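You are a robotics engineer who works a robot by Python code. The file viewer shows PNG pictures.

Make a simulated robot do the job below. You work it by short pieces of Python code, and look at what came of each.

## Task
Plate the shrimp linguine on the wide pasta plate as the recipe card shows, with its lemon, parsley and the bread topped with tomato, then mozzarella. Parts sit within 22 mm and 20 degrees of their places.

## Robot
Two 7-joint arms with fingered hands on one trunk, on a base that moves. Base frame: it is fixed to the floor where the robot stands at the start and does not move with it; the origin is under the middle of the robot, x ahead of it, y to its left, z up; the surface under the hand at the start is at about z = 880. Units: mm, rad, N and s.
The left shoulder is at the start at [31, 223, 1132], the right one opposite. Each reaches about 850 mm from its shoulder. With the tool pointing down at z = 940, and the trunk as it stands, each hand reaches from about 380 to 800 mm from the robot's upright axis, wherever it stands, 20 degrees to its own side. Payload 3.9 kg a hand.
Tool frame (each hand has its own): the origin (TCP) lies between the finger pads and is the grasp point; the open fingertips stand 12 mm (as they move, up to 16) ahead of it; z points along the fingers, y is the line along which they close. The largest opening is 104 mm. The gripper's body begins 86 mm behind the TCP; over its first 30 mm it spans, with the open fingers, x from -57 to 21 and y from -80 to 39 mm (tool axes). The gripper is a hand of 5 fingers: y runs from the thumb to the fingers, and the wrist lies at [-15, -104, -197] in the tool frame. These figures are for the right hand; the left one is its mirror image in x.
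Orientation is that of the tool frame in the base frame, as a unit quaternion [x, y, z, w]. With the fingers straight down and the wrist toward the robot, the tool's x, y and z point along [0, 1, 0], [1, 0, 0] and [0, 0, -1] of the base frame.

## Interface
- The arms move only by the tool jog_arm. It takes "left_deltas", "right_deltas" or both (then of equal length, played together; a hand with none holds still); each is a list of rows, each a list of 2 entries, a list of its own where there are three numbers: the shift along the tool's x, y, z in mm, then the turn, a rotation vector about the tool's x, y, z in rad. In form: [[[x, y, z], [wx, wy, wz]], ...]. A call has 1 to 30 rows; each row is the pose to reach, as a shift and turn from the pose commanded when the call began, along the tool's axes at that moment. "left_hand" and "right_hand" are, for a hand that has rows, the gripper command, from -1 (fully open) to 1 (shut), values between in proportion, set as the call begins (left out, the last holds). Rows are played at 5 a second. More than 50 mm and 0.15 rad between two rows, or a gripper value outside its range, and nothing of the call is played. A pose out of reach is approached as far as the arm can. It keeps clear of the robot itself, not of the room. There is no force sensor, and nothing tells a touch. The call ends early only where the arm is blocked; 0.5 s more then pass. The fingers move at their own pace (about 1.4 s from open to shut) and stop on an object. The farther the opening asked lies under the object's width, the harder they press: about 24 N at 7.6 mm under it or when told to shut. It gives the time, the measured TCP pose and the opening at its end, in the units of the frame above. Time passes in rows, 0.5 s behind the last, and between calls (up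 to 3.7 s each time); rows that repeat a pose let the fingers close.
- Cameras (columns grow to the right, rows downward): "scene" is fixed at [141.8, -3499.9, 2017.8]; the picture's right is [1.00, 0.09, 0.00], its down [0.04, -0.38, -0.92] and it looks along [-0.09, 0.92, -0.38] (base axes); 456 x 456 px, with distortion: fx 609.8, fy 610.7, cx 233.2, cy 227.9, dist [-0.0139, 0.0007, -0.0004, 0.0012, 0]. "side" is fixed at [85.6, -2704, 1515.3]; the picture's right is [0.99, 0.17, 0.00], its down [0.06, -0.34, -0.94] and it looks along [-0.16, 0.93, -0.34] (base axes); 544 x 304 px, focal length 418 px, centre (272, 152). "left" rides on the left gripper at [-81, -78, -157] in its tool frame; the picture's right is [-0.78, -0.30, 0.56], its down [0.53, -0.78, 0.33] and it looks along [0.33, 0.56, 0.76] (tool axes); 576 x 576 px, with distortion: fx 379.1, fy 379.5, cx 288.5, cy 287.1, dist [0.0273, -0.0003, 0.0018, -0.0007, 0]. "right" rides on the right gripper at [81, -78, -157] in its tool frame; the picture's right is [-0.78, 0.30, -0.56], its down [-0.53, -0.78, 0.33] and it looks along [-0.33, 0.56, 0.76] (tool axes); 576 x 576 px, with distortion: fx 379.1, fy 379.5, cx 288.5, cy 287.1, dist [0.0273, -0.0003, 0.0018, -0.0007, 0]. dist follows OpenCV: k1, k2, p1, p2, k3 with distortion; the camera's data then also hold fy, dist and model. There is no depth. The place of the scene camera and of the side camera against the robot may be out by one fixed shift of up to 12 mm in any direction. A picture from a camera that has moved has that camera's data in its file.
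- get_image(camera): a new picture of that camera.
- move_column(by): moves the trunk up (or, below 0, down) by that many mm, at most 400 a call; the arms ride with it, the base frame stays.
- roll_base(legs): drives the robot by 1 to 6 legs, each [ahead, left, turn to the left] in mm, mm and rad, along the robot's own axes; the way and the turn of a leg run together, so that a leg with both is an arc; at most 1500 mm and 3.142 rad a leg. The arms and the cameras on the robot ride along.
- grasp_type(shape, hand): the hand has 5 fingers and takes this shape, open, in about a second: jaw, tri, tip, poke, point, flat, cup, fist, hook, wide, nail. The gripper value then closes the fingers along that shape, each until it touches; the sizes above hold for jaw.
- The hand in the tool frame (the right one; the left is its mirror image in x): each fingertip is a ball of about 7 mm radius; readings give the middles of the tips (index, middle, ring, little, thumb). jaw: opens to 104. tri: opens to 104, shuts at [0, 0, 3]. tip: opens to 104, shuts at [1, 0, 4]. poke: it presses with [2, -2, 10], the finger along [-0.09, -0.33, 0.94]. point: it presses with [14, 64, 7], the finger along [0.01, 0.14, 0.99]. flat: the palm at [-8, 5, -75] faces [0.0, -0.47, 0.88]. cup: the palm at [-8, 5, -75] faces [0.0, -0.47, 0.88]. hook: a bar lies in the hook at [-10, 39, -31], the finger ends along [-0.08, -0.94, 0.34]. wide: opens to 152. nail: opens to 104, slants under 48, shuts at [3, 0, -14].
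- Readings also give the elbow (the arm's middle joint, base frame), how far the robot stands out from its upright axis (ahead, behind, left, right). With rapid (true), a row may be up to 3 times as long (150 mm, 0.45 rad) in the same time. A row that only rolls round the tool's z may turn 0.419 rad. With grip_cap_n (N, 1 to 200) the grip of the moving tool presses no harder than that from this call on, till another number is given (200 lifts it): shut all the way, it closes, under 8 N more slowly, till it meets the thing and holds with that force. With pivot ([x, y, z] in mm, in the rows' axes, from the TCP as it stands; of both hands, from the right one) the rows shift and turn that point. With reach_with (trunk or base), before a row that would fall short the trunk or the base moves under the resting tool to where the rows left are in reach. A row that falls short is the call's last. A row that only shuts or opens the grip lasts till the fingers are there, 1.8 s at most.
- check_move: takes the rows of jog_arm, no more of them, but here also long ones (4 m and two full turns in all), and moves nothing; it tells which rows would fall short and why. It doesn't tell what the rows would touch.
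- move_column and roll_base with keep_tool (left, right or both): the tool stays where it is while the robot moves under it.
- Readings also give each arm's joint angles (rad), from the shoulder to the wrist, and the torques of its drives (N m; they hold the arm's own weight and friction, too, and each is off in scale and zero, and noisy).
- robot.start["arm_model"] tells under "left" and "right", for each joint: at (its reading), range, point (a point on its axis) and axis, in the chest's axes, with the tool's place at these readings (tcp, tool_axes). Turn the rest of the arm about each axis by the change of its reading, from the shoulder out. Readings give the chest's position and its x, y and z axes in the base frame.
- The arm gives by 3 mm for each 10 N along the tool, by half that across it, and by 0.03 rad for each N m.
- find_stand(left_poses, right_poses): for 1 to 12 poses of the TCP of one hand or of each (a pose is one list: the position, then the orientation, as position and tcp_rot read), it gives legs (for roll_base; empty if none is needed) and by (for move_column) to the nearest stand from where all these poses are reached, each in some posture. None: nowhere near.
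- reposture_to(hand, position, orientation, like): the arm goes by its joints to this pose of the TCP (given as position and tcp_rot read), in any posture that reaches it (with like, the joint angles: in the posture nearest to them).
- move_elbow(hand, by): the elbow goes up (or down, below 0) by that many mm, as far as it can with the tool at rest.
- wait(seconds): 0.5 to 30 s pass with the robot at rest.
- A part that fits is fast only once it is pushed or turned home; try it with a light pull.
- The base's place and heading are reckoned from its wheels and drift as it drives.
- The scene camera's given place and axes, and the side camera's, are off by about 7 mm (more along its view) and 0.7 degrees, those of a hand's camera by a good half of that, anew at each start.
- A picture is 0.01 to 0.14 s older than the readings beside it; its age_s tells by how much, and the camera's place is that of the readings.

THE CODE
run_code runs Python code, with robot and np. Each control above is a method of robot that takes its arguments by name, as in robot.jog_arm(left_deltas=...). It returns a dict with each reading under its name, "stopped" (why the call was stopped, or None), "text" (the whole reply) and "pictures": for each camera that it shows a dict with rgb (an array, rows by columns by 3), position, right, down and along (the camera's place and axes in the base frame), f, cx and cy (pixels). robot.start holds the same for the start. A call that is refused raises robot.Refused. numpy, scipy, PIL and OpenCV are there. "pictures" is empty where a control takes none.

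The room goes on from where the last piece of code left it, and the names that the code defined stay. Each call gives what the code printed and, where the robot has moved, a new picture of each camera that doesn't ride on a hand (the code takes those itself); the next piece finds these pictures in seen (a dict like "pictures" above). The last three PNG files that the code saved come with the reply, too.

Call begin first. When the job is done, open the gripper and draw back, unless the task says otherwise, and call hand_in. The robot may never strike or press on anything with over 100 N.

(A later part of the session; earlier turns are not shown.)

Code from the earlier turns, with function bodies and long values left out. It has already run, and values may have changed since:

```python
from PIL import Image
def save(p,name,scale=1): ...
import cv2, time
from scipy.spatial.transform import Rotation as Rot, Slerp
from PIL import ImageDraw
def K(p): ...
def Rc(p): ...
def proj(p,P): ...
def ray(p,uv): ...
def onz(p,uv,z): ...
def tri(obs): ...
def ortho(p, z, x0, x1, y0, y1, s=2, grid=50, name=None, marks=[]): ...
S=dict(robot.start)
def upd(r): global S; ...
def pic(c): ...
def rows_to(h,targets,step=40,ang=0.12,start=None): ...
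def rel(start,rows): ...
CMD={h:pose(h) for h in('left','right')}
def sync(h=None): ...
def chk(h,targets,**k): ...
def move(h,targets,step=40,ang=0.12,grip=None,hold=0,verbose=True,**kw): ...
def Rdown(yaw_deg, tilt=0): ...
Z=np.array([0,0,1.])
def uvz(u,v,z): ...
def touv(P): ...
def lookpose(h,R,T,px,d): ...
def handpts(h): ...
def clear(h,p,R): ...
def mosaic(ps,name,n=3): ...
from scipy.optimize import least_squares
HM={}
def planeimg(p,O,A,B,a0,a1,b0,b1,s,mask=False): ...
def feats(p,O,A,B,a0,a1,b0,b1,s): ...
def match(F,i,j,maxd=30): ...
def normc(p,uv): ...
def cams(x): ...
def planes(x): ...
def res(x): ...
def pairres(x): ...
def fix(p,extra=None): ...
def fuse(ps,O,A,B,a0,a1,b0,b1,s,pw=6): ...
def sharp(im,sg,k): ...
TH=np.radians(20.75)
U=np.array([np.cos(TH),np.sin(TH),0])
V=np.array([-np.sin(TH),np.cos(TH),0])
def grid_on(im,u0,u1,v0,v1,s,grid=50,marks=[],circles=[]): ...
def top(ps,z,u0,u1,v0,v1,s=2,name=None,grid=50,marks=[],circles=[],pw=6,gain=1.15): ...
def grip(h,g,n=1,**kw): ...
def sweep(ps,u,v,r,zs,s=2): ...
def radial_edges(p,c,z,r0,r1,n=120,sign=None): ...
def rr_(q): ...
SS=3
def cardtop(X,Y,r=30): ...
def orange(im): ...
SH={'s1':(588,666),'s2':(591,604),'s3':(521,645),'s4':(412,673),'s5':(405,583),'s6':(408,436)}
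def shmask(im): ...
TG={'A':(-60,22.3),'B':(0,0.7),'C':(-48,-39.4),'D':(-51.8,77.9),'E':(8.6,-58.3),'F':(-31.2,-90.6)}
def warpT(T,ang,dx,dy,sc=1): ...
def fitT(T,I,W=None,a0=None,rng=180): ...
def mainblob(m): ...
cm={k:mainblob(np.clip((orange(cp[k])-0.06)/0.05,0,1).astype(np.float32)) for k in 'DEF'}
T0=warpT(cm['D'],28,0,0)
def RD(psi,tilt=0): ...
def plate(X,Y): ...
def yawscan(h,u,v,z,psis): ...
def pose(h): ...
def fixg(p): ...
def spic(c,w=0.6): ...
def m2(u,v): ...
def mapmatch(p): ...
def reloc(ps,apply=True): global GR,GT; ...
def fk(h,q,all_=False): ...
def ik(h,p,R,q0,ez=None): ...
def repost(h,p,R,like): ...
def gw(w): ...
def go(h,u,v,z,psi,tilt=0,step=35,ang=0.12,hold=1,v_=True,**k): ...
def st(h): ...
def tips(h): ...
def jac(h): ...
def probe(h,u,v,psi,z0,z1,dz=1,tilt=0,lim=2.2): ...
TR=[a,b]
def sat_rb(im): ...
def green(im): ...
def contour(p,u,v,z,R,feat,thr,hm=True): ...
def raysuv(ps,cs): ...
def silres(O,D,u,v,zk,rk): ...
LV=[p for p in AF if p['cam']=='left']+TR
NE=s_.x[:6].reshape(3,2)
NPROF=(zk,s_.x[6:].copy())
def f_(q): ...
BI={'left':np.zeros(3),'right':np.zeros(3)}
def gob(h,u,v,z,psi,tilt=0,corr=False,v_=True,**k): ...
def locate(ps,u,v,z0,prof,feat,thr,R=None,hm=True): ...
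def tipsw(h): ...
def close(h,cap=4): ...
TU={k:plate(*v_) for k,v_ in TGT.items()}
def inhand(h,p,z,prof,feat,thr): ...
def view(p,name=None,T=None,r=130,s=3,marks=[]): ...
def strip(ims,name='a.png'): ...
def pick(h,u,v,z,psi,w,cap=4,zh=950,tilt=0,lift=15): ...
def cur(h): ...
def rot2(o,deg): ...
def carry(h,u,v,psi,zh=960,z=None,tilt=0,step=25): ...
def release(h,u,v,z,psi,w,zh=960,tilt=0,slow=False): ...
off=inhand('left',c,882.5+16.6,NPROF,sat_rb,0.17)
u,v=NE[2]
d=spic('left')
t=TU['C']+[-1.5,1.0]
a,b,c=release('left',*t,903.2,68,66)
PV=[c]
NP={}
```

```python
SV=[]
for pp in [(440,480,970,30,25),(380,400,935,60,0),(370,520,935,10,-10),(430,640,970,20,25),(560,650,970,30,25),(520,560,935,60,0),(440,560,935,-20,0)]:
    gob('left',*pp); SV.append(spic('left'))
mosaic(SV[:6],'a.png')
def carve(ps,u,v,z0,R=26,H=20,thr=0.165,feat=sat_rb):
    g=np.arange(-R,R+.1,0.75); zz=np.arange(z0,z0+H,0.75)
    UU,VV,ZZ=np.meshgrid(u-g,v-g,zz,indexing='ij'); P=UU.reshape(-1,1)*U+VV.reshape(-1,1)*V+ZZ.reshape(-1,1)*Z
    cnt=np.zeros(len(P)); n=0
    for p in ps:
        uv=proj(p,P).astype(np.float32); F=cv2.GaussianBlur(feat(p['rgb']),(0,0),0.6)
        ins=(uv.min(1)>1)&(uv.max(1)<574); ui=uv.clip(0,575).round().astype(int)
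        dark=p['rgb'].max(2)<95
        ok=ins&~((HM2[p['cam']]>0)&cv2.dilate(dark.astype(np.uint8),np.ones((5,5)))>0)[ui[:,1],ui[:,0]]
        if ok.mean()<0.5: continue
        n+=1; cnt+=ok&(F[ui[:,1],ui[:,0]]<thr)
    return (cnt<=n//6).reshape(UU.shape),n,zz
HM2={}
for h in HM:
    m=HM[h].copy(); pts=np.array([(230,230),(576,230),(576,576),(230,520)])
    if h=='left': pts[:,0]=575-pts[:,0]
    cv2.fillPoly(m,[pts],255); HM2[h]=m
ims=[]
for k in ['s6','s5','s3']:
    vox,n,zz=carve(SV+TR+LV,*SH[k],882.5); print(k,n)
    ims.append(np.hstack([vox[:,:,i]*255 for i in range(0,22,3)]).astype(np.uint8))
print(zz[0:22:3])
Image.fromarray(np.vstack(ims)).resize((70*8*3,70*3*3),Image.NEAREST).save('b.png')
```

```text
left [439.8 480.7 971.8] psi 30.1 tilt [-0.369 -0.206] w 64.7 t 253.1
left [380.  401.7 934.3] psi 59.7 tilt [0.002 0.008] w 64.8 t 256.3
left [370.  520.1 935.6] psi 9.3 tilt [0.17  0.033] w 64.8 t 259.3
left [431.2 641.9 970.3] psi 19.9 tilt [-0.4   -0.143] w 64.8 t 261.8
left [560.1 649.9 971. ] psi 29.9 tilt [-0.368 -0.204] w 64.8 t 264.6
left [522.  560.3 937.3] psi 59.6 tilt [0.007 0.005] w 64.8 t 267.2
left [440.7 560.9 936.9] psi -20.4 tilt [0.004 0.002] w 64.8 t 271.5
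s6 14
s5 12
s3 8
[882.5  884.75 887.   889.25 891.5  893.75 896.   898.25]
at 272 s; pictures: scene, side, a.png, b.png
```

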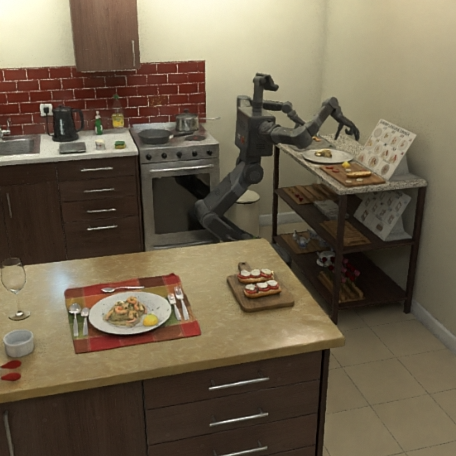

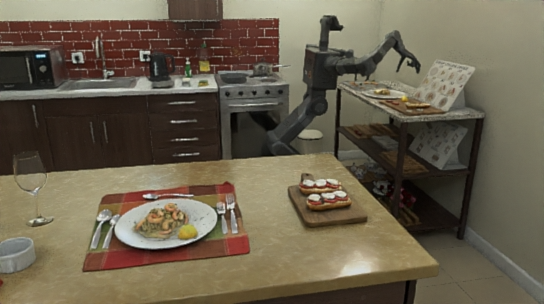

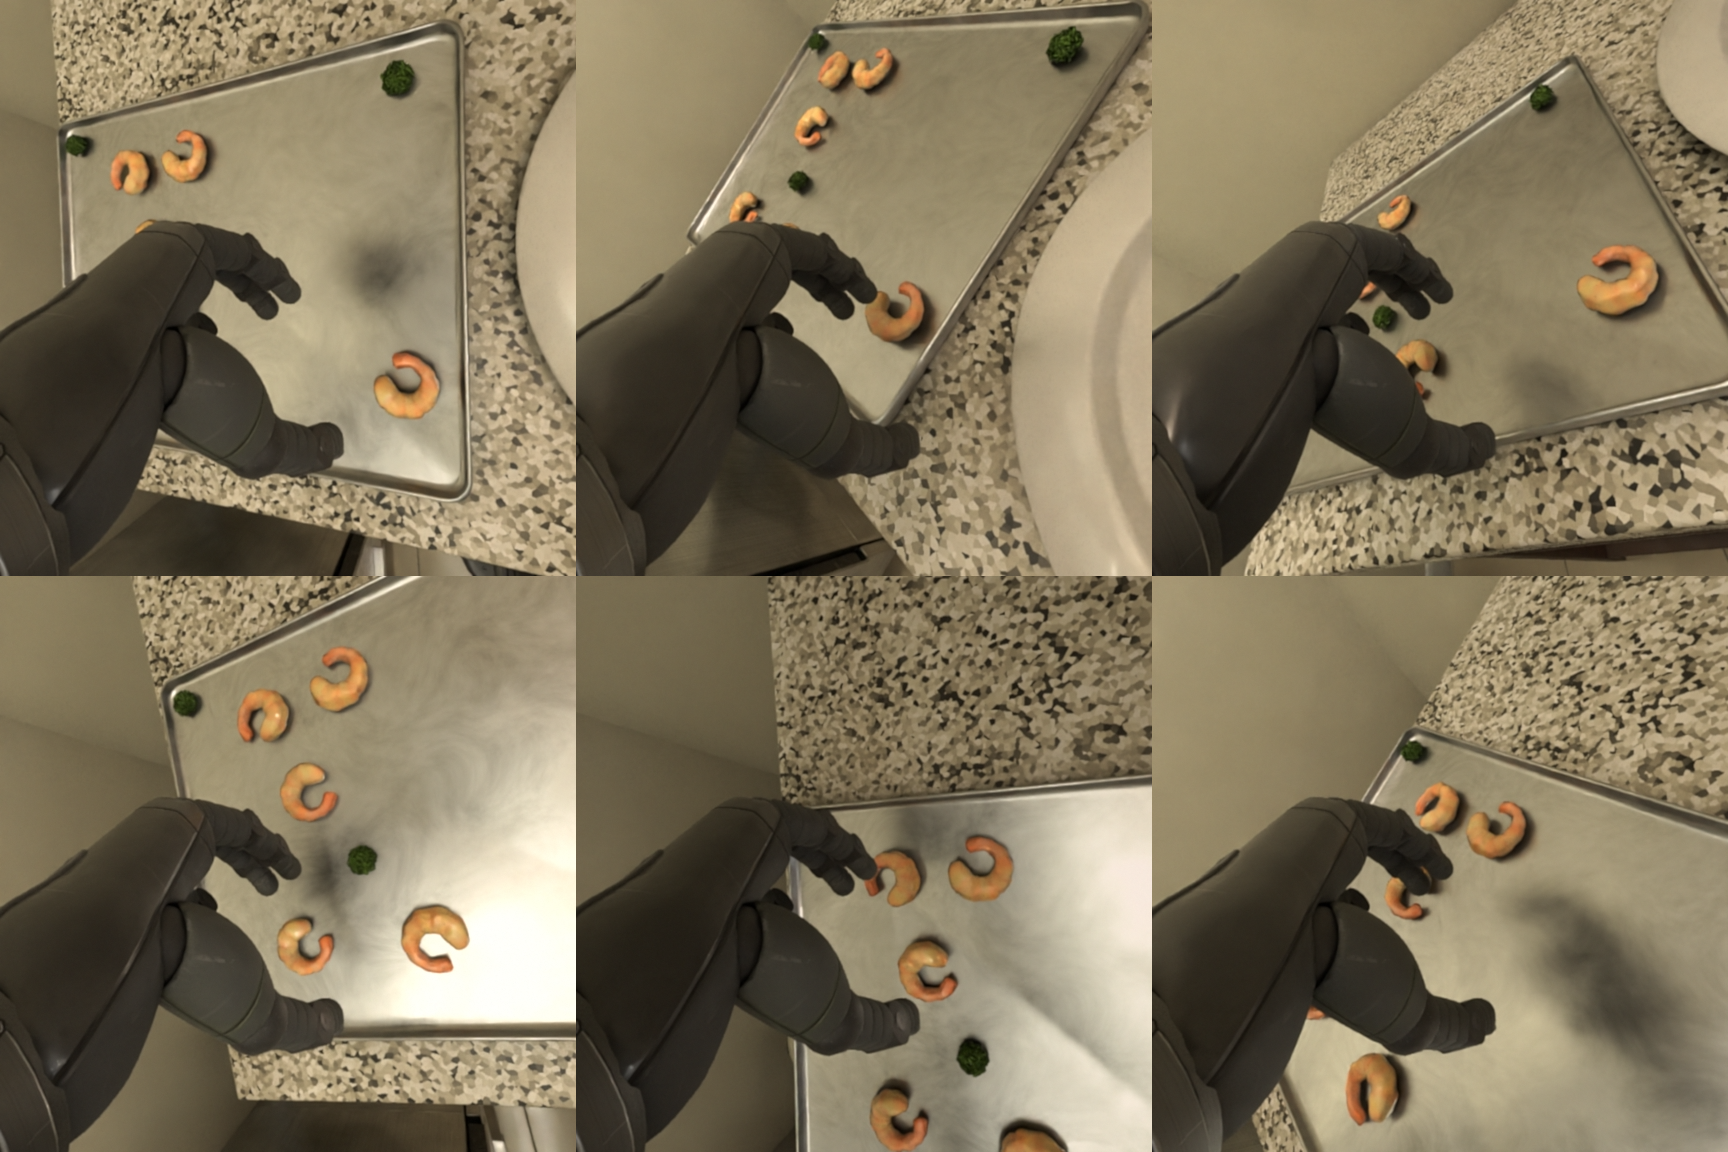

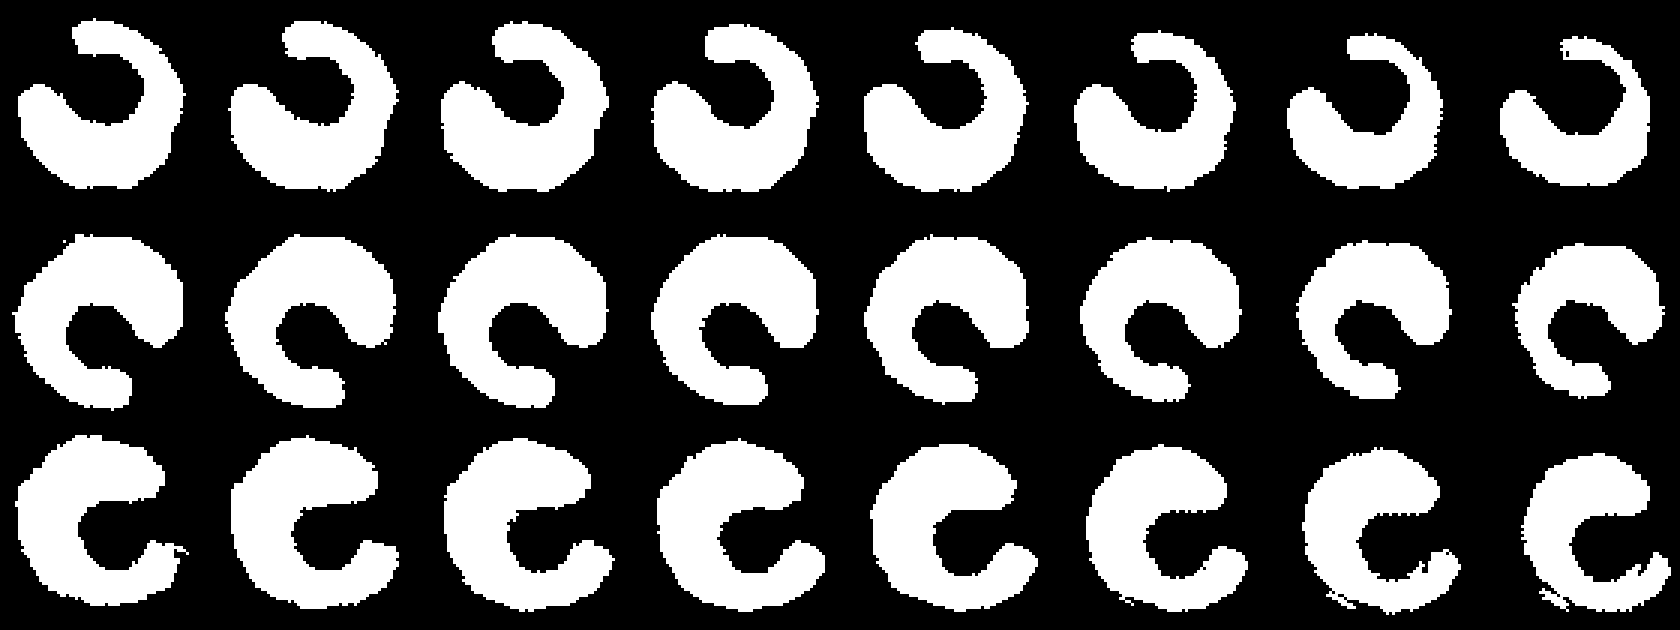

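```python
def steep(ps,u,v,z):
    out=[]
    for p in ps:
        im,mk,uv=planeimg(p,np.array([0,0,z],float),-V,U,-v-24,-v+24,u-24,u+24,1,True)
        d=p['position']-uvz(u,v,z)
        if (mk>200).mean()>0.97: out.append((np.degrees(np.arccos(d[2]/np.linalg.norm(d))),p))
    out.sort(key=lambda x_:x_[0]); return out
def patch(p,u,v,z): return planeimg(p,np.array([0,0,z],float),-V,U,-v-30,-v+30,u-30,u+30,SS)
def smask(im,thr=0.17): return mainblob(np.clip((sat_rb(im)-thr)/0.05+0.5,0,1).astype(np.float32))
al=[]
for k,(u,v) in SH.items():
    for ang_,p in steep(SV+LV,u,v,888.5)[:2]:
        m_=smask(patch(p,u,v,888.5)); q,sc_=fitT(T0,m_); print(k,round(ang_),q.round(1),round(sc_,3))
        if ang_<25: al.append(warpT(warpT(m_,0,-q[1],-q[2]),-q[0],0,0))
Tm=np.mean(al,0); cs,_=cv2.findContours((Tm>0.5).astype(np.uint8),cv2.RETR_EXTERNAL,cv2.CHAIN_APPROX_NONE); cn=max(cs,key=len); (cx_,cy_),r_=cv2.minEnclosingCircle(cn); print(len(al),(cx_-89.5)/3,(89.5-cy_)/3,r_/3)
T1=warpT(Tm.astype(np.float32),0,-(cx_-89.5)/3,-(89.5-cy_)/3)
I=Image.fromarray((T1*255).astype(np.uint8)).convert('RGB').resize((900,900)); d=ImageDraw.Draw(I)
for i in range(-30,31,5): d.line([(450+i*15,0),(450+i*15,900)],fill=(0,128,255));d.line([(0,450+i*15),(900,450+i*15)],fill=(0,128,255))
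I.save('a.png')
for k in 'DEF': q,sc_=fitT(T1,cm[k]); print(k,q.round(1),np.array(TG[k])+q[1:])
def findsh(ps,u,v,z,a0=None,n=2,thr=0.17):
    out=[]
    for ang_,p in steep(ps,u,v,z)[:n]:
        q,sc_=fitT(T1,smask(patch(p,u,v,z),thr),a0=a0,rng=180 if a0 is None else 40); out.append((u+q[2],v-q[1],q[0],sc_,ang_))
    print(np.round(out,2).tolist()); return np.mean(out,0)[:3]
SP={k:findsh(SV+LV,u,v,888.5) for k,(u,v) in SH.items()}
```

```text
s1 26 [-1.193e+02 -1.000e-01 -2.100e+00] 0.95
s1 32 [-116.5   -0.3   -2. ] 0.933
s2 7 [134.7   1.2   0.2] 0.936
s2 22 [ 1.334e+02 -7.000e-01  1.000e-01] 0.95
s3 19 [ 5.9  1.8 -0.6] 0.951
s3 24 [ 5.8  1.9 -0.5] 0.958
s4 22 [34.7  1.1  0.4] 0.929
s4 23 [34.   0.7  0.6] 0.935
s5 11 [-47.1   0.4  -1.7] 0.946
s5 11 [-48.    1.   -1.7] 0.921
s6 8 [134.   -0.8  -0.3] 0.94
s6 13 [132.2  -0.6  -1.1] 0.937
10 -0.6007563273111979 0.043370564778645836 21.92882029215495
D [-28.1  -0.5   0.3] [-52.31210419  78.21917527]
E [41.  -0.5 -1. ] [  8.07880487 -59.25651988]
F [111.5  -0.6  -1.9] [-31.76833917 -92.47394753]
[[586.35, 665.9, -119.63, 0.93, 26.33], [586.53, 666.24, -116.95, 0.9, 31.6]]
[[590.75, 602.31, 134.74, 0.99, 7.03], [590.65, 604.23, 134.08, 0.99, 21.74]]
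[[520.44, 643.77, 5.91, 0.99, 18.71], [520.48, 643.79, 4.96, 0.97, 24.12]]
[[412.13, 672.4, 34.99, 0.98, 21.7], [412.33, 672.81, 34.21, 0.98, 23.28]]
[[403.79, 582.92, -47.18, 0.99, 10.68], [403.82, 582.5, -48.21, 0.98, 11.37]]
[[407.2, 436.46, 133.6, 0.98, 8.3], [406.42, 436.15, 132.35, 0.98, 13.49]]
at 272 s; pictures: a.png
```

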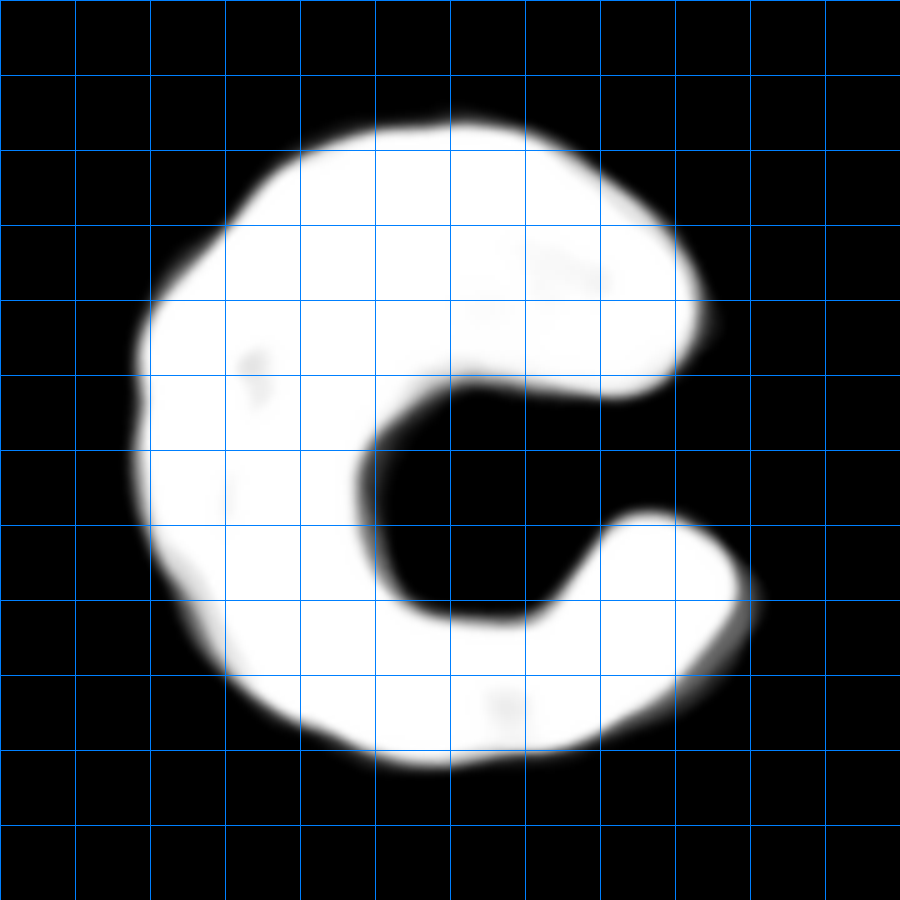

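```python
GAP={'A':-33,'B':107,'C':38,'D':-28,'E':41,'F':111.5}
u,v,g=SP['s6']; dl=-54
a,b,c=pick('left',u,v,897.5,g+dl-90,54,cap=3)
```

```text
left [407.8 437.5 896.8] psi -11.1 tilt [0.003 0.006] w 53.4 t 280.1
w 35.4 281.8
w 35.1 282.1
[[-9.5, 24.8, 4.4], [8.9, 22.9, 4.0], [24.9, -5.8, -60.1], [36.2, -7.5, -66.0], [-0.1, -27.5, 2.3]]
left [407.6 436.9 898.1] psi -11.1 tilt [0.003 0.006] w 35.1 t 282.1
left [406.5 437.9 912.5] psi -11.1 tilt [0.003 0.006] w 34.9 t 283.4
at 284 s; pictures: scene, side, a.png
```

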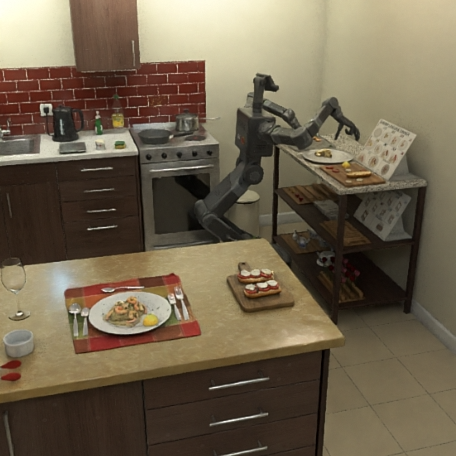

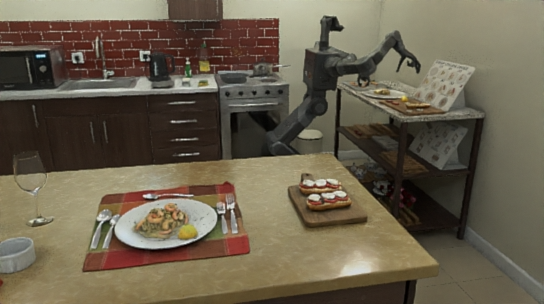

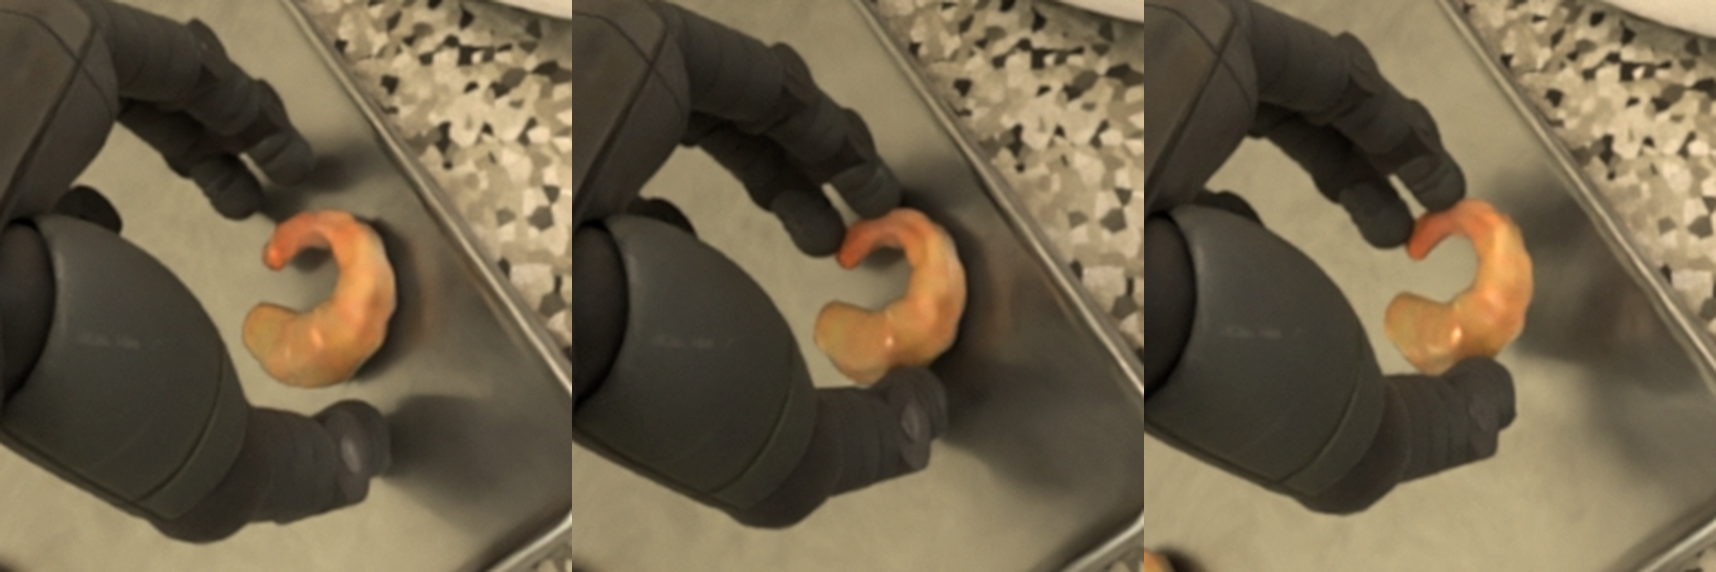

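```python
def relsh(p,dz,a0):
    tp,tR=p['tcp']; P=touv(tp); psi=np.degrees(np.arctan2(tR[1,1],tR[0,1])-TH)
    im=patch(p,P[0],P[1],P[2]-dz); q,sc_=fitT(T1,smask(im,0.19),a0=a0,rng=30)
    o=rot2([q[2],-q[1]],-psi); return np.array([o[0],o[1],q[0]-psi,sc_])
def shgrip(a,c,sp):
    tp,tR=a['tcp']; P=touv(tp); psi=np.degrees(np.arctan2(tR[1,1],tR[0,1])-TH); dz=P[2]-888.5
    ra=relsh(a,dz,sp[2]); rc=relsh(c,dz,sp[2]); print('before',ra.round(2),'held',rc.round(2))
    o=rot2(sp[:2]-P[:2],-psi)+rc[:2]-ra[:2]; g=sp[2]-psi+rc[2]-ra[2]
    print('offset',o.round(1),'gap-psi',round(g,1)); return o,g
def shtarget(tu,gap,o,g):
    psi=(gap-g+180)%360-180; return (*(np.array(tu)-rot2(o,psi)),psi)
o,g=shgrip(a,c,SP['s6'])
tu,tv,psi=shtarget(NP['B'],GAP['B'],o,g); print(tu,tv,psi)
carry('left',tu,tv,psi,zh=965,z=934)
ims=[view(spic('left',0),s=2.2)]
for z in (929,926.5):
    gob('left',tu,tv,z,psi,step=2,hold=2); p=spic('left',0); ims.append(view(p,s=2.2)); print(relsh(p,8.5,GAP['B']).round(1))
strip(ims)
```

```text
before [ -0.84  -1.24 142.75   0.96] held [  2.29  -1.74 142.14   0.93]
offset [ 2.4 -1.8] gap-psi 143.5
486.3890373819753 209.41541032873116 -36.478943971163204
left [487.4 208.7 934.8] psi -36.9 tilt [ 0.007 -0.002] w 0.0 t 293.9
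left [485.7 210.1 926.3] psi -36.8 tilt [0.004 0.001] w 0.0 t 295.3
[ -6.6 -11.5 179.2   0.5]
left [486.4 209.4 925.9] psi -36.8 tilt [0.004 0.001] w 0.0 t 296.3
[ -7.1 -12.8 179.9   0.5]
at 296 s; pictures: scene, side, a.png
```

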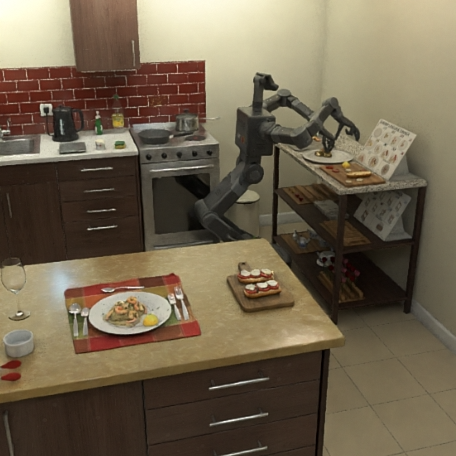

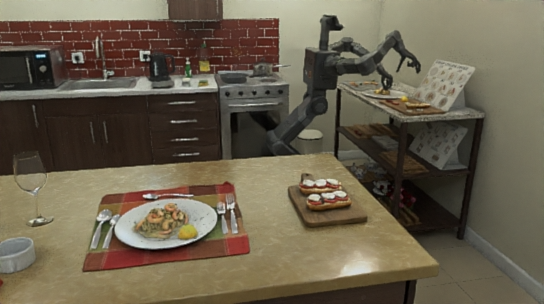

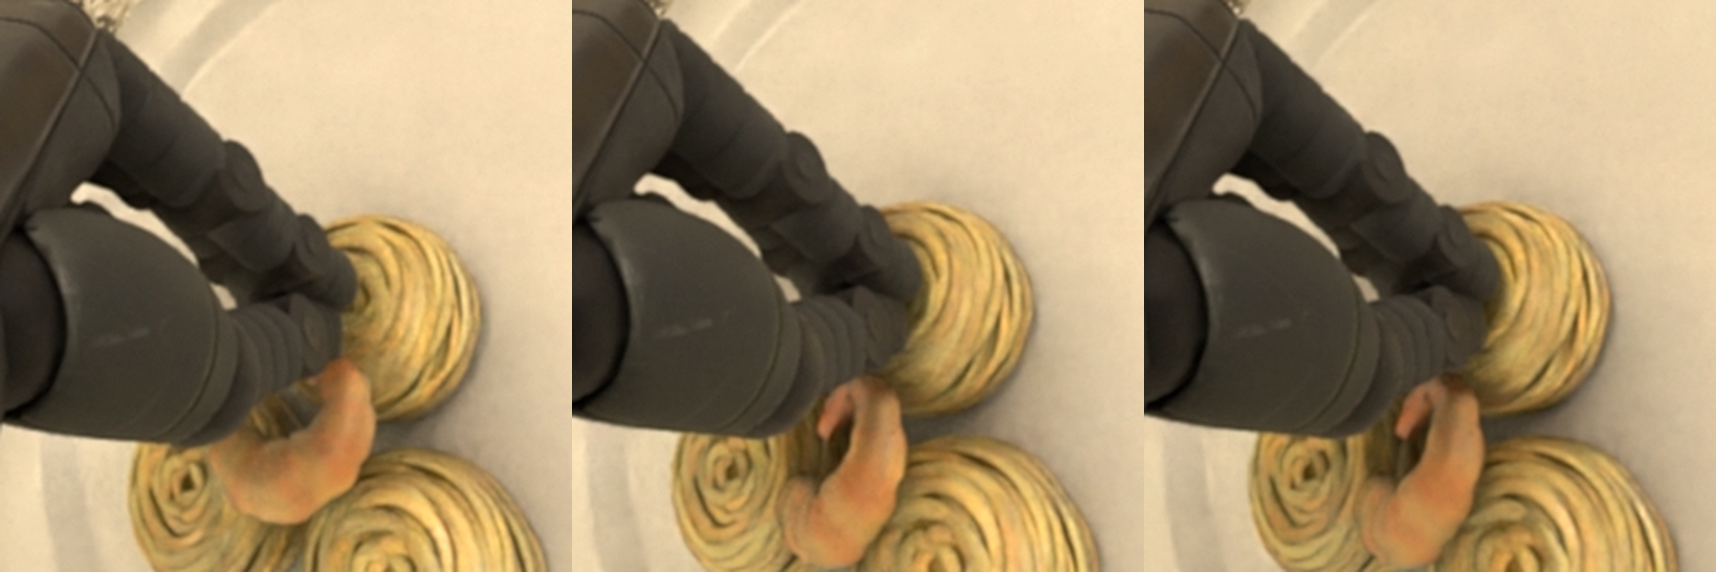

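```python
gob('left',tu,tv,938,psi,step=1.5,hold=2); p1=spic('left')
gob('left',tu,tv,975,psi,step=5,hold=2); p2=spic('left')
gob('left',455,290,985,psi,20,step=15); p3=spic('left')
strip([view(p,None,uvz(480,240,910),s=2.2) for p in(p1,p2,p3)])
```

```text
left [485.3 210.7 936.2] psi -36.8 tilt [0.004 0.001] w 0.0 t 300.5
left [484.8 210.9 973.4] psi -36.8 tilt [0.004 0.001] w 0.0 t 303.3
left [454.4 290.8 984.3] psi -36.6 tilt [-0.274  0.21 ] w 0.0 t 305.7
at 306 s; pictures: scene, side, a.png
```

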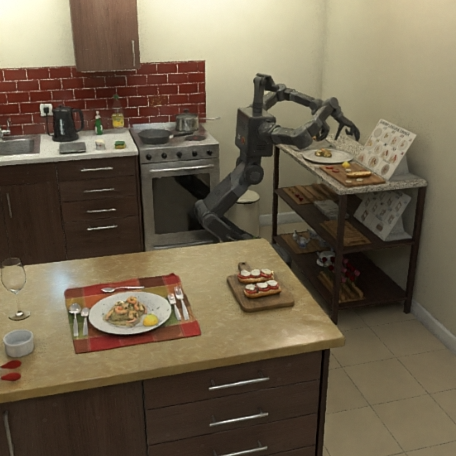

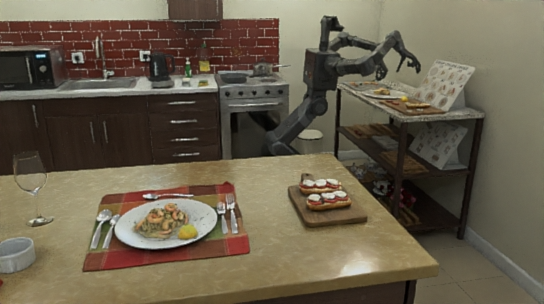

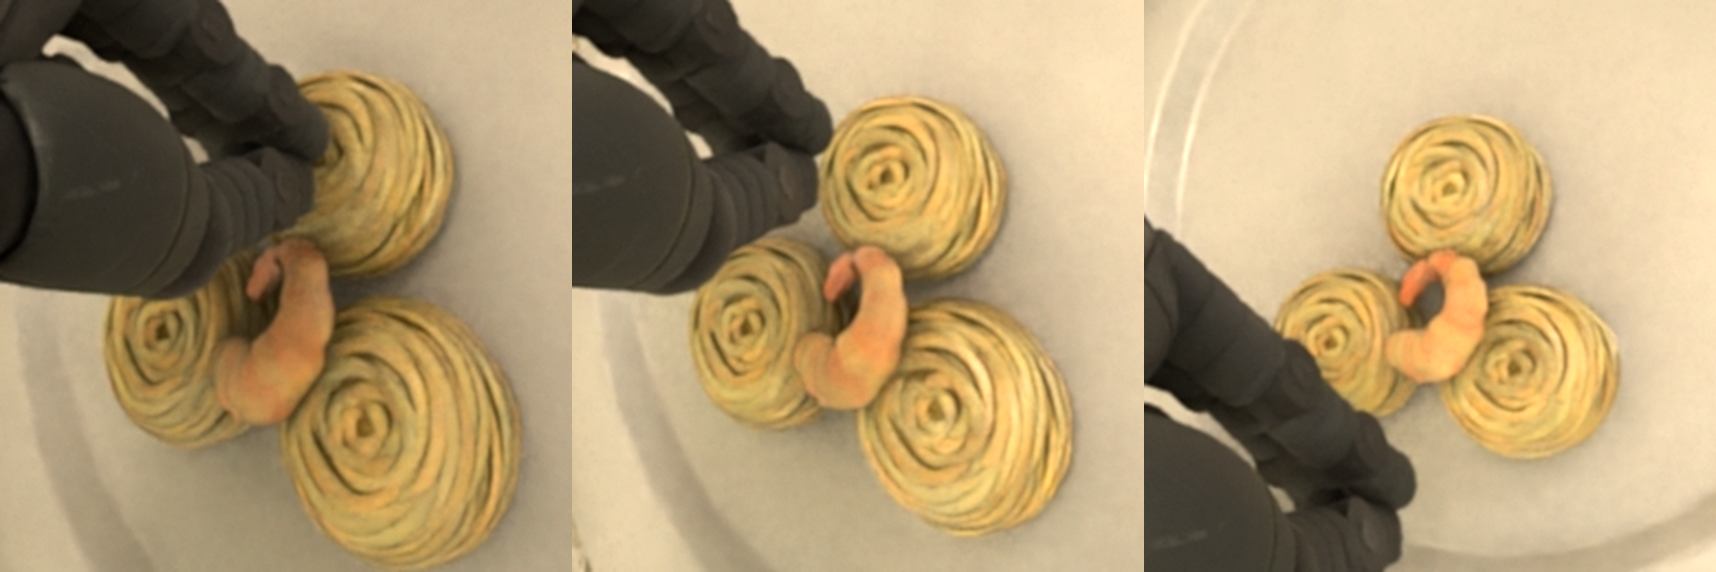

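```python
WV=[p2,p3]
for pp in [(470,260,975,10,25),(460,230,960,70,0),(480,235,975,100,15),(470,280,960,-90,0),(430,220,950,10,-10)]:
    gob('left',*pp); WV.append(spic('left'))
ims=[view(p,None,uvz(478,245,912),r=70,s=4) for p in WV[1:]]
mosaic(ims,'a.png')
for k in 'ABC':
    print(k,locate(WV,*NP[k],885,NPROF,sat_rb,0.17,R=32)-NP[k])
```

```text
left [469.3 261.2 974.3] psi 9.9 tilt [-0.417 -0.067] w 0.0 t 310.5
left [460.2 230.  958. ] psi 69.9 tilt [-0.001  0.003] w 0.0 t 313.7
left [480.1 235.5 974.5] psi 100.0 tilt [ 0.046 -0.249] w 0.0 t 316.2
!! deviation [ 19.1 -28.2  12. ] 2.327
time: 318.6
left_position: [357.6, 403.3, 971.2]
left_tcp_rot: [-0.556, 0.823, -0.113, 0.032]
left_grip_width: 0.0
left_shape: tri
left_fingertips: [[-8.3, 1.4, 3.4], [10.1, 2.8, 4.1], [24.8, -6.3, -59.5], [35.8, -6.7, -64.8], [0.9, -6.9, 3.8]]
left_joint angles: [2.224, -0.082, -2.545, 1.159, 2.67, -1.545, 3.019]
left_joint torques: [17.9, 3.1, 2.83, -4.63, -0.13, -0.61, -0.08]
left_elbow: [140.0, 452.1, 1305.4]
left hand out of reach, approached as far as the arm can: row 6 (row 6: joint 3, 7 at its end (1 is at the shoulder); short by 1.0 mm and 0.07 rad)
right_position: [453.6, -60.9, 1120.5]
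right_tcp_rot: [0.699, 0.715, 0.0, -0.001]
right_grip_width: 97.7
right_shape: tri
right_fingertips: [[9.4, 59.3, 3.1], [-8.6, 59.3, 4.0], [-25.1, -6.8, -56.0], [-35.6, -8.4, -62.7], [-0.2, -59.4, 1.9]]
right_joint angles: [2.232, 1.382, -1.609, 1.988, -1.766, 1.63, -2.26]
right_joint torques: [7.96, -5.74, 6.56, -1.82, -0.63, -0.41, -0.07]
right_elbow: [196.7, -300.6, 1180.7]
left joints allow a turn about the tool's z of: [3.142, 0.0]
trunk travel left (down, up): [-254.0, 138.0]
robot x, y, heading: [-89.3, 170.0, 0.361]
stands out: [601.0, 391.0, 280.0, 610.0]
chest position: [-93.6, 166.4, 1139.5]
chest axes: [[0.9329, 0.3536, -0.0691], [-0.3543, 0.9351, 0.0019], [0.0654, 0.0227, 0.9976]]
Traceback (most recent call last):
  File "code40", line 4, in <module>
    gob('left',*pp); WV.append(spic('left'))
    ~~~^^^^^^^^^^^^
  File "code28", line 6, in gob
    go(h,*(t-BI[h]),psi,tilt,v_=False,**k)
    ~~^^^^^^^^^^^^^^^^^^^^^^^^^^^^^^^^^^^^
  File "code25", line 6, in go
    if not ok: raise RuntimeError('move failed')
               ^^^^^^^^^^^^^^^^^^^^^^^^^^^^^^^^^
RuntimeError: move failed
at 319 s; pictures: scene, side
```

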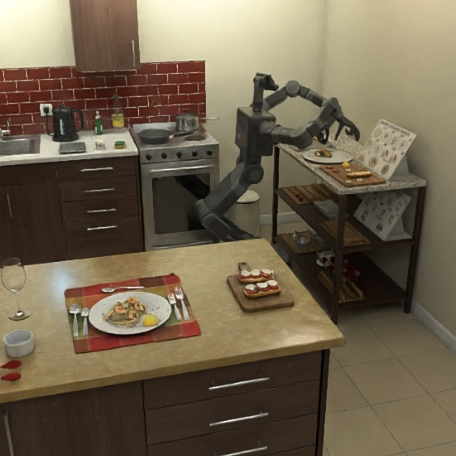

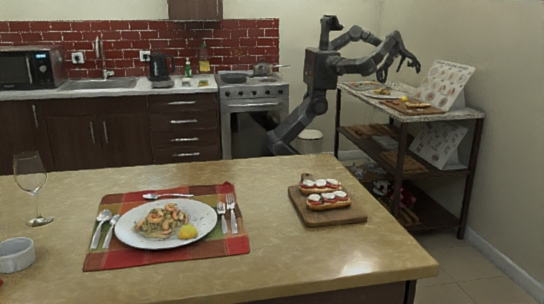

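```python
def psi_of(h,R):
    a=np.degrees(np.arctan2(R[1,1],R[0,1])-TH)
    return (a+170)%360-170 if h=='left' else (a+200)%360-200
def go(h,u,v,z,psi,tilt=0,step=35,ang=0.12,hold=1,v_=True,**k):
    p0,R0_=CMD[h]; a0=psi_of(h,R0_); tg=[(uvz(u,v,z),RD(psi,tilt))]
    if abs(psi-a0)>120: tg=[((p0+uvz(u,v,z))/2,RD((psi+a0)/2,tilt/2))]+tg
    ok=move(h,tg,step=step,ang=ang,hold=hold,verbose=False,**k)
    if v_: st(h)
    if not ok: raise RuntimeError('move failed')
gob('left',470,260,990,60)
print(S['left_joint angles'],touv(S['left_elbow']))
for pp in [(430,220,950,10,-10),(470,280,960,-90,0)]:
    gob('left',*pp); WV.append(spic('left'))
ims=[view(p,None,uvz(478,245,912),r=70,s=4) for p in WV[1:]]
mosaic(ims,'a.png')
for k in 'ABC':
    print(k,locate(WV,*NP[k],885,NPROF,sat_rb,0.17,R=32)-NP[k])
print(S['left_joint angles'],touv(S['left_elbow']))
```

```text
left [470.9 257.7 989.2] psi 60.1 tilt [-0.001 -0.002] w 0.0 t 323.7
[2.176, 0.141, -2.086, 1.639, 1.655, -1.621, 2.382] [ 295.01931453  443.6548817  1298.7       ]
left [429.6 218.9 949.4] psi 10.2 tilt [0.168 0.028] w 0.0 t 325.9
left [470.  279.2 958.8] psi -89.8 tilt [-0.001 -0.014] w 0.0 t 330.1
located [507.5 268.9] n 405 med 1.23
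A [0.73210333 0.42346087]
located [487.1 210. ] n 450 med 0.71
B [-0.1249815   3.44271401]
located [447.6 255.1] n 442 med 1.28
C [0.83411215 0.74296742]
[1.812, 0.686, -1.789, 1.569, 2.199, -0.995, -0.876] [ 271.37511289  605.63886773 1180.8       ]
at 331 s; pictures: scene, side, a.png
```

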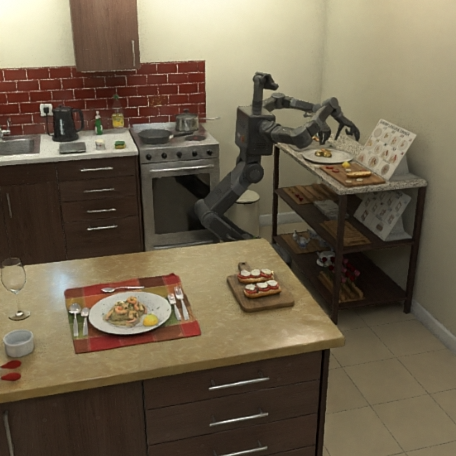

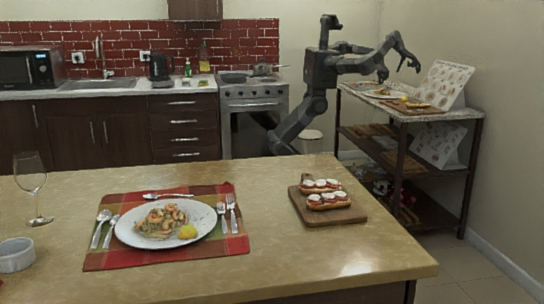

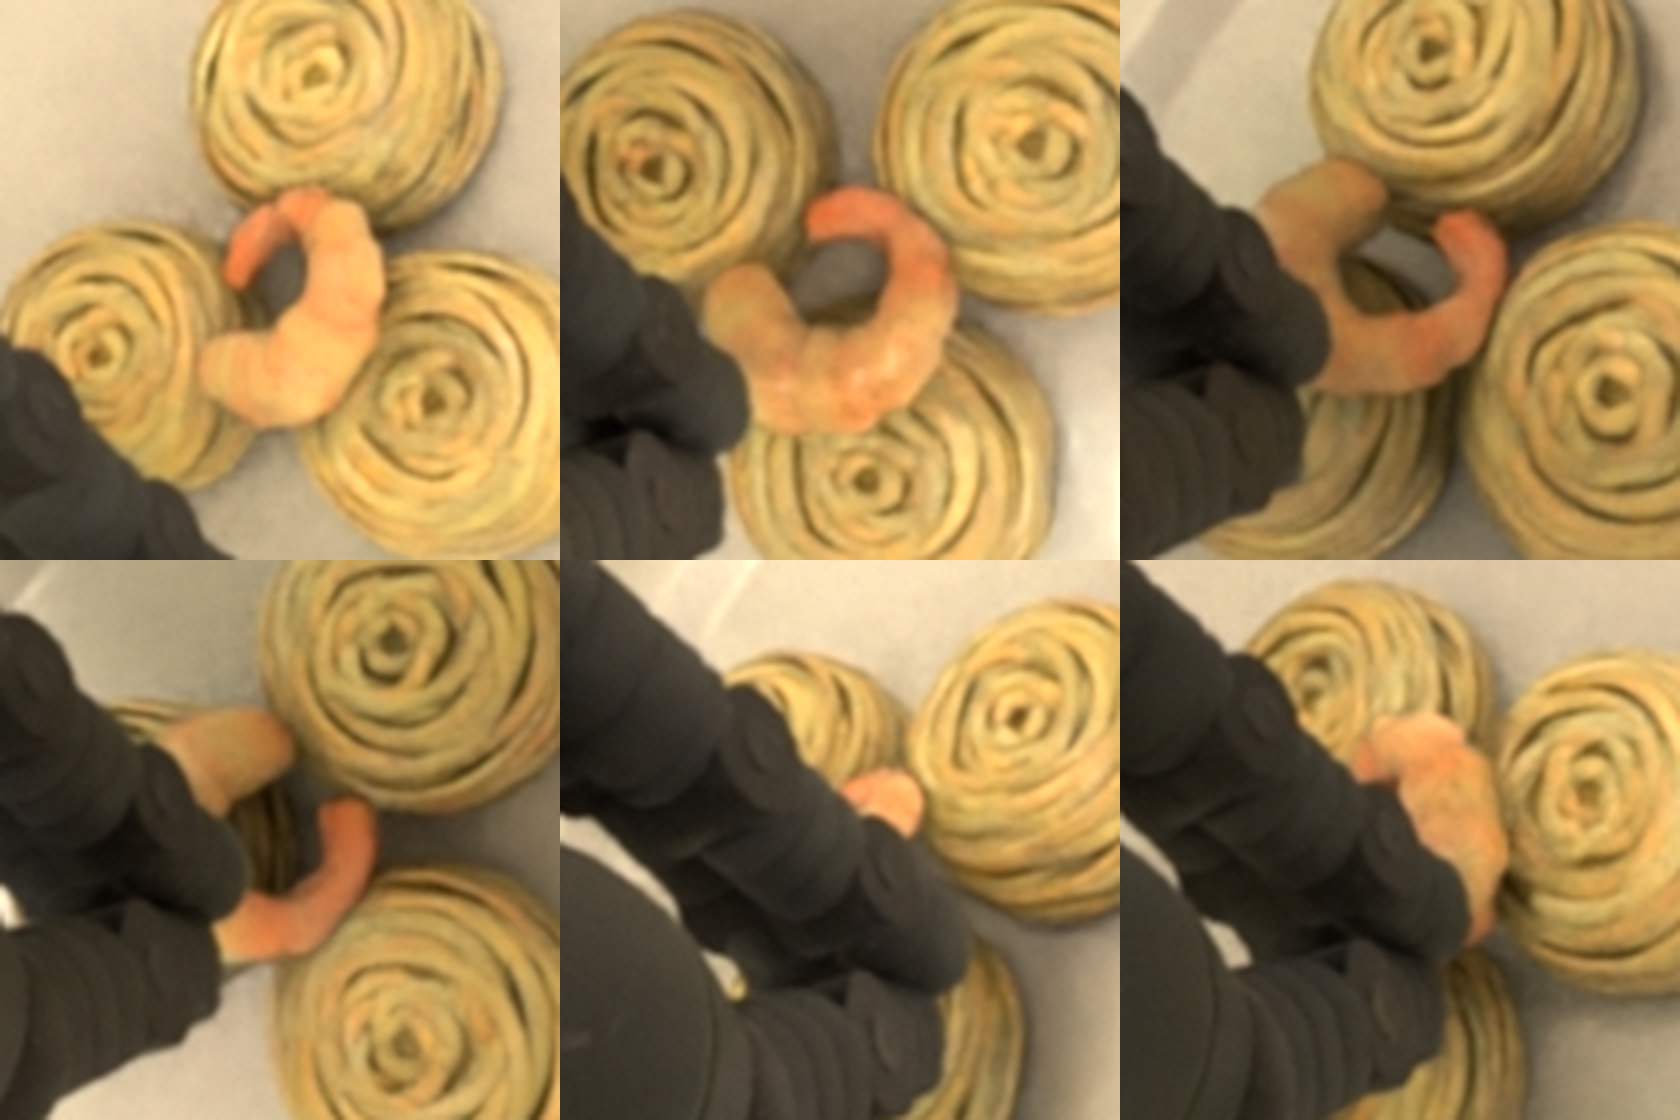

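```python
from scipy.interpolate import CubicSpline
CH0=np.array([(10.5,9.5,6,6),(3,13,6.5,8),(-6,11.5,6.5,8.3),(-12.5,4,6.5,7.8),(-13,-3,6,7.2),(-10,-10,6,6.5),(-4,-15.5,5.5,5.5),(3,-16,5,4.8),(9,-13.5,5,4.6),(14.5,-9,5,4.7)],float)
def dense(CH): return CubicSpline(np.arange(len(CH)),CH)(np.linspace(0,len(CH)-1,46))
def chres(O,D,CH,k,R,t):
    # R,t: shrimp frame in (u,v,z); shrimp frame x=gap direction
    C=dense(CH); s=np.array([1,1,1/k])
    o=((O-t)@R)*s; d=(D@R)*s; d/=np.linalg.norm(d,axis=1)[:,None]
    w=(C[:,:3]*s)[None]-o[:,None]; al=(w*d[:,None]).sum(2)
    return (np.sqrt(np.maximum((w*w).sum(2)-al*al,0))-C[:,3]).min(1)
def Rgap(g): return Rot.from_rotvec([0,0,np.radians(g-90)]).as_matrix()
RYS={}
for k in ['s2','s3','s4','s5','s6','s1']:
    u,v,g=SP[k]; ps=SV+TR+LV
    RYS[k]=raysuv(ps,[contour(p,u,v,888,27,sat_rb,0.185) for p in ps])
ks=['s2','s3','s4','s5','s6']
def f_(q):
    CH=q[:40].reshape(10,4)
    return np.concatenate([chres(*RYS[k],CH,q[40],Rgap(SP[k][2]),np.array([SP[k][0],SP[k][1],882.5])) for k in ks]+[0.15*(CH-CH0).ravel(),0.7*np.diff(CH[:,2],2)])
s_=least_squares(f_,np.r_[CH0.ravel(),0.85],loss='cauchy',f_scale=0.7,max_nfev=30); CH=s_.x[:40].reshape(10,4); KV=s_.x[40]
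print(CH.round(1),KV,np.median(abs(s_.fun)))
def fitsh(O,D,R0_,t0,prior=0.0):
    def f(q): return np.r_[chres(O,D,CH,KV,Rot.from_rotvec(q[3:]/20).as_matrix()@R0_,t0+q[:3]),prior*q]
    s=least_squares(f,np.zeros(6),loss='cauchy',f_scale=0.8)
    return Rot.from_rotvec(s.x[3:]/20).as_matrix()@R0_,t0+s.x[:3],np.median(abs(s.fun))
for k in RYS:
    R,t,e=fitsh(*RYS[k],Rgap(SP[k][2]),np.array([SP[k][0],SP[k][1],882.5])); print(k,t.round(1),R[:,2].round(2),round(np.degrees(np.arctan2(R[1,0],R[0,0]))+90,1),round(e,2))
def og(im):
    f=im.astype(np.float32); return (f[...,0]-f[...,1])/(f.sum(2)+30)
ims=[]
for p in WV[:5]+[WV[6]]:
    q=dict(p); q['rgb']=np.repeat((np.clip(cv2.GaussianBlur(og(p['rgb']),(0,0),0.8)/0.16,0,1)*200).astype(np.uint8)[...,None],3,2); ims.append(view(q,None,uvz(478,245,912),r=70,s=3))
mosaic(ims,'a.png')
```

```text
[[ 10.6   9.7   7.8   5.5]
 [  3.4  13.    7.    7.8]
 [ -4.9  12.    5.7   8. ]
 [-12.1   4.4   6.5   7.3]
 [-12.7  -4.3   6.2   6.4]
 [ -9.4 -11.1   6.4   5.6]
 [ -3.9 -15.1   5.    4.8]
 [  4.1 -15.9   4.9   4.3]
 [ 11.8 -12.6   3.6   4.6]
 [ 14.   -8.8   5.2   4.2]] 1.2726633001100665 0.44563872932740445
s2 [590.1 603.3 883.1] [ 0.01 -0.02  1.  ] 135.8 0.42
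s3 [520.4 643.2 883.1] [-0.02  0.05  1.  ] 4.4 0.4
s4 [412.1 672.3 882.3] [0.01 0.02 1.  ] 33.9 0.51
s5 [403.9 582.7 882.4] [0.01 0.02 1.  ] -47.9 0.32
s6 [407.1 436.1 882.9] [0.01 0.   1.  ] 134.5 0.4
s1 [585.8 665.1 884.2] [0.03 0.02 1.  ] 239.4 0.55
at 331 s; pictures: a.png
```

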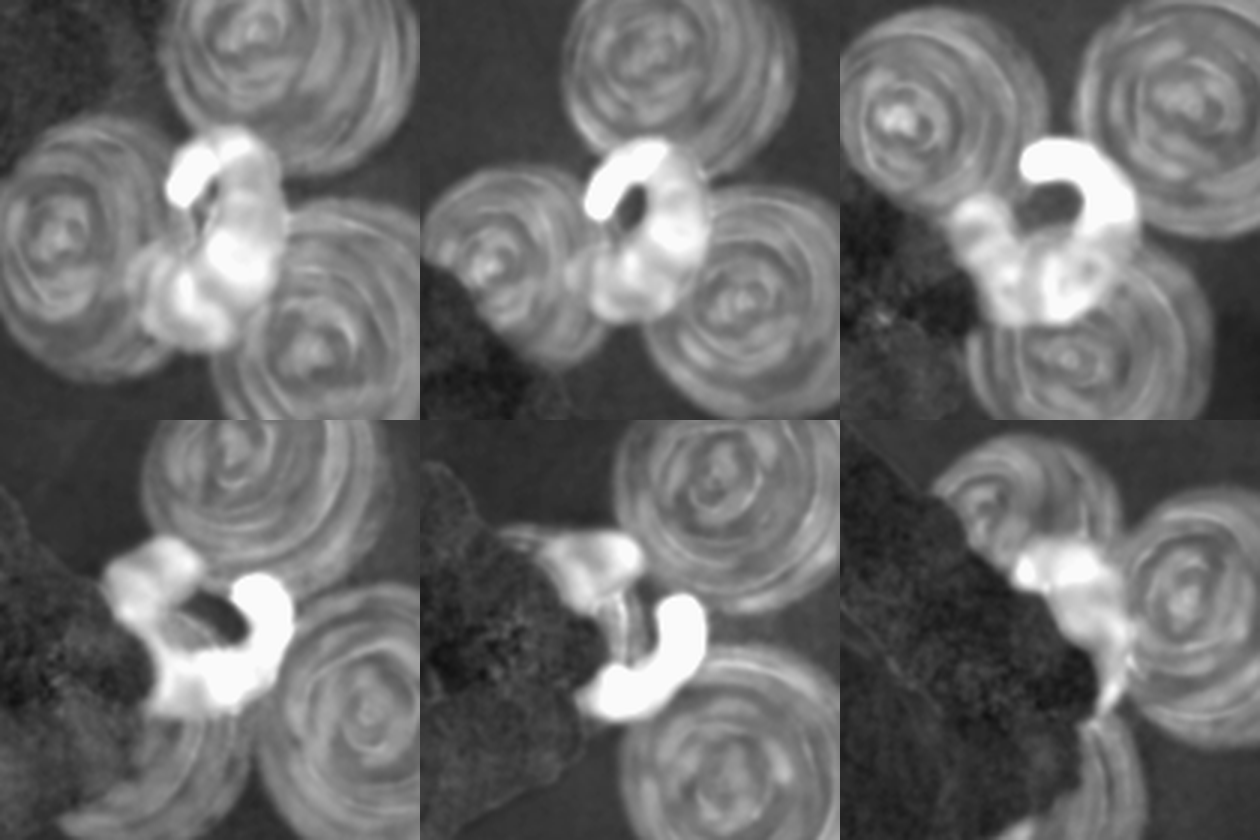

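```python
def contour2(p,c3,R,feat,thr):
    c=proj(p,uvz(*c3))[0]; rad=R*379/np.linalg.norm(p['position']-uvz(*c3))
    roi=np.zeros((1728,1728),np.uint8); cv2.circle(roi,(int(c[0]*3+1),int(c[1]*3+1)),int(rad*3),1,-1)
    F=cv2.resize(cv2.GaussianBlur(feat(p['rgb']),(0,0),0.9),None,fx=3,fy=3,interpolation=cv2.INTER_LINEAR)
    m=cv2.morphologyEx(((F>thr)&(roi>0)).astype(np.uint8),cv2.MORPH_OPEN,cv2.getStructuringElement(cv2.MORPH_ELLIPSE,(15,15)))
    cs,_=cv2.findContours(m,cv2.RETR_EXTERNAL,cv2.CHAIN_APPROX_NONE)
    if not cs: return None
    pts=(np.vstack([c_[:,0] for c_ in cs if cv2.contourArea(c_)>1500] or [np.zeros((1,2))])-1)/3.
    dark=cv2.dilate((p['rgb'].max(2)<75).astype(np.uint8),np.ones((7,7)))
    pts=pts[dark[pts[:,1].clip(0,575).astype(int),pts[:,0].clip(0,575).astype(int)]==0]
    return pts[::max(1,len(pts)//70)] if len(pts)>20 else None
KV=0.95
use=WV[:5]+[WV[6]]
cs=[contour2(p,(474,245,915),34,og,0.103) for p in use]; O,D=raysuv(use,cs)
best=None
for ax in [(0,0.6,0),(0.3,0.5,0),(-0.3,0.6,0)]:
    R,t,e=fitsh(O,D,Rot.from_rotvec(ax).as_matrix()@Rgap(125),np.array([472,245,906.])); print(t.round(1),R[:,2].round(2),e)
    if best is None or e<best[2]: best=(R,t,e)
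RW,tW,_=best
CW=CH[:,:3]@RW.T+tW; print(np.c_[CW,CH[:,3]].round(1))
mosaic([view(p,None,uvz(478,245,912),r=70,s=4,marks=[uvz(*c_) for c_ in CW]) for p in use],'a.png')
for k in 'ABC': print(k,sweep(WV,*NP[k],8,np.arange(900,925,.5)))
```

```text
[472.9 247.4 910.6] [0.4  0.02 0.92] 0.7366376803269148
[472.9 247.4 910.6] [0.39 0.02 0.92] 0.7357827171232962
[472.9 247.4 910.6] [0.4  0.02 0.92] 0.7369102503585863
[[481.9 260.3 914.9   5.5]
 [474.3 260.9 917.3   7.8]
 [467.  257.  919.1   8. ]
 [463.6 247.4 921.7   7.3]
 [465.9 239.1 920.6   6.4]
 [471.1 233.8 918.8   5.6]
 [476.5 232.  914.9   4.8]
 [483.6 234.  911.7   4.3]
 [488.6 239.7 908.    4.6]
 [489.9 244.1 909.1   4.2]]
A (912.5, np.float64(0.73), 2)
B (911.5, np.float64(0.64), 6)
C (911.0, np.float64(0.18), 5)
at 331 s; pictures: a.png
```

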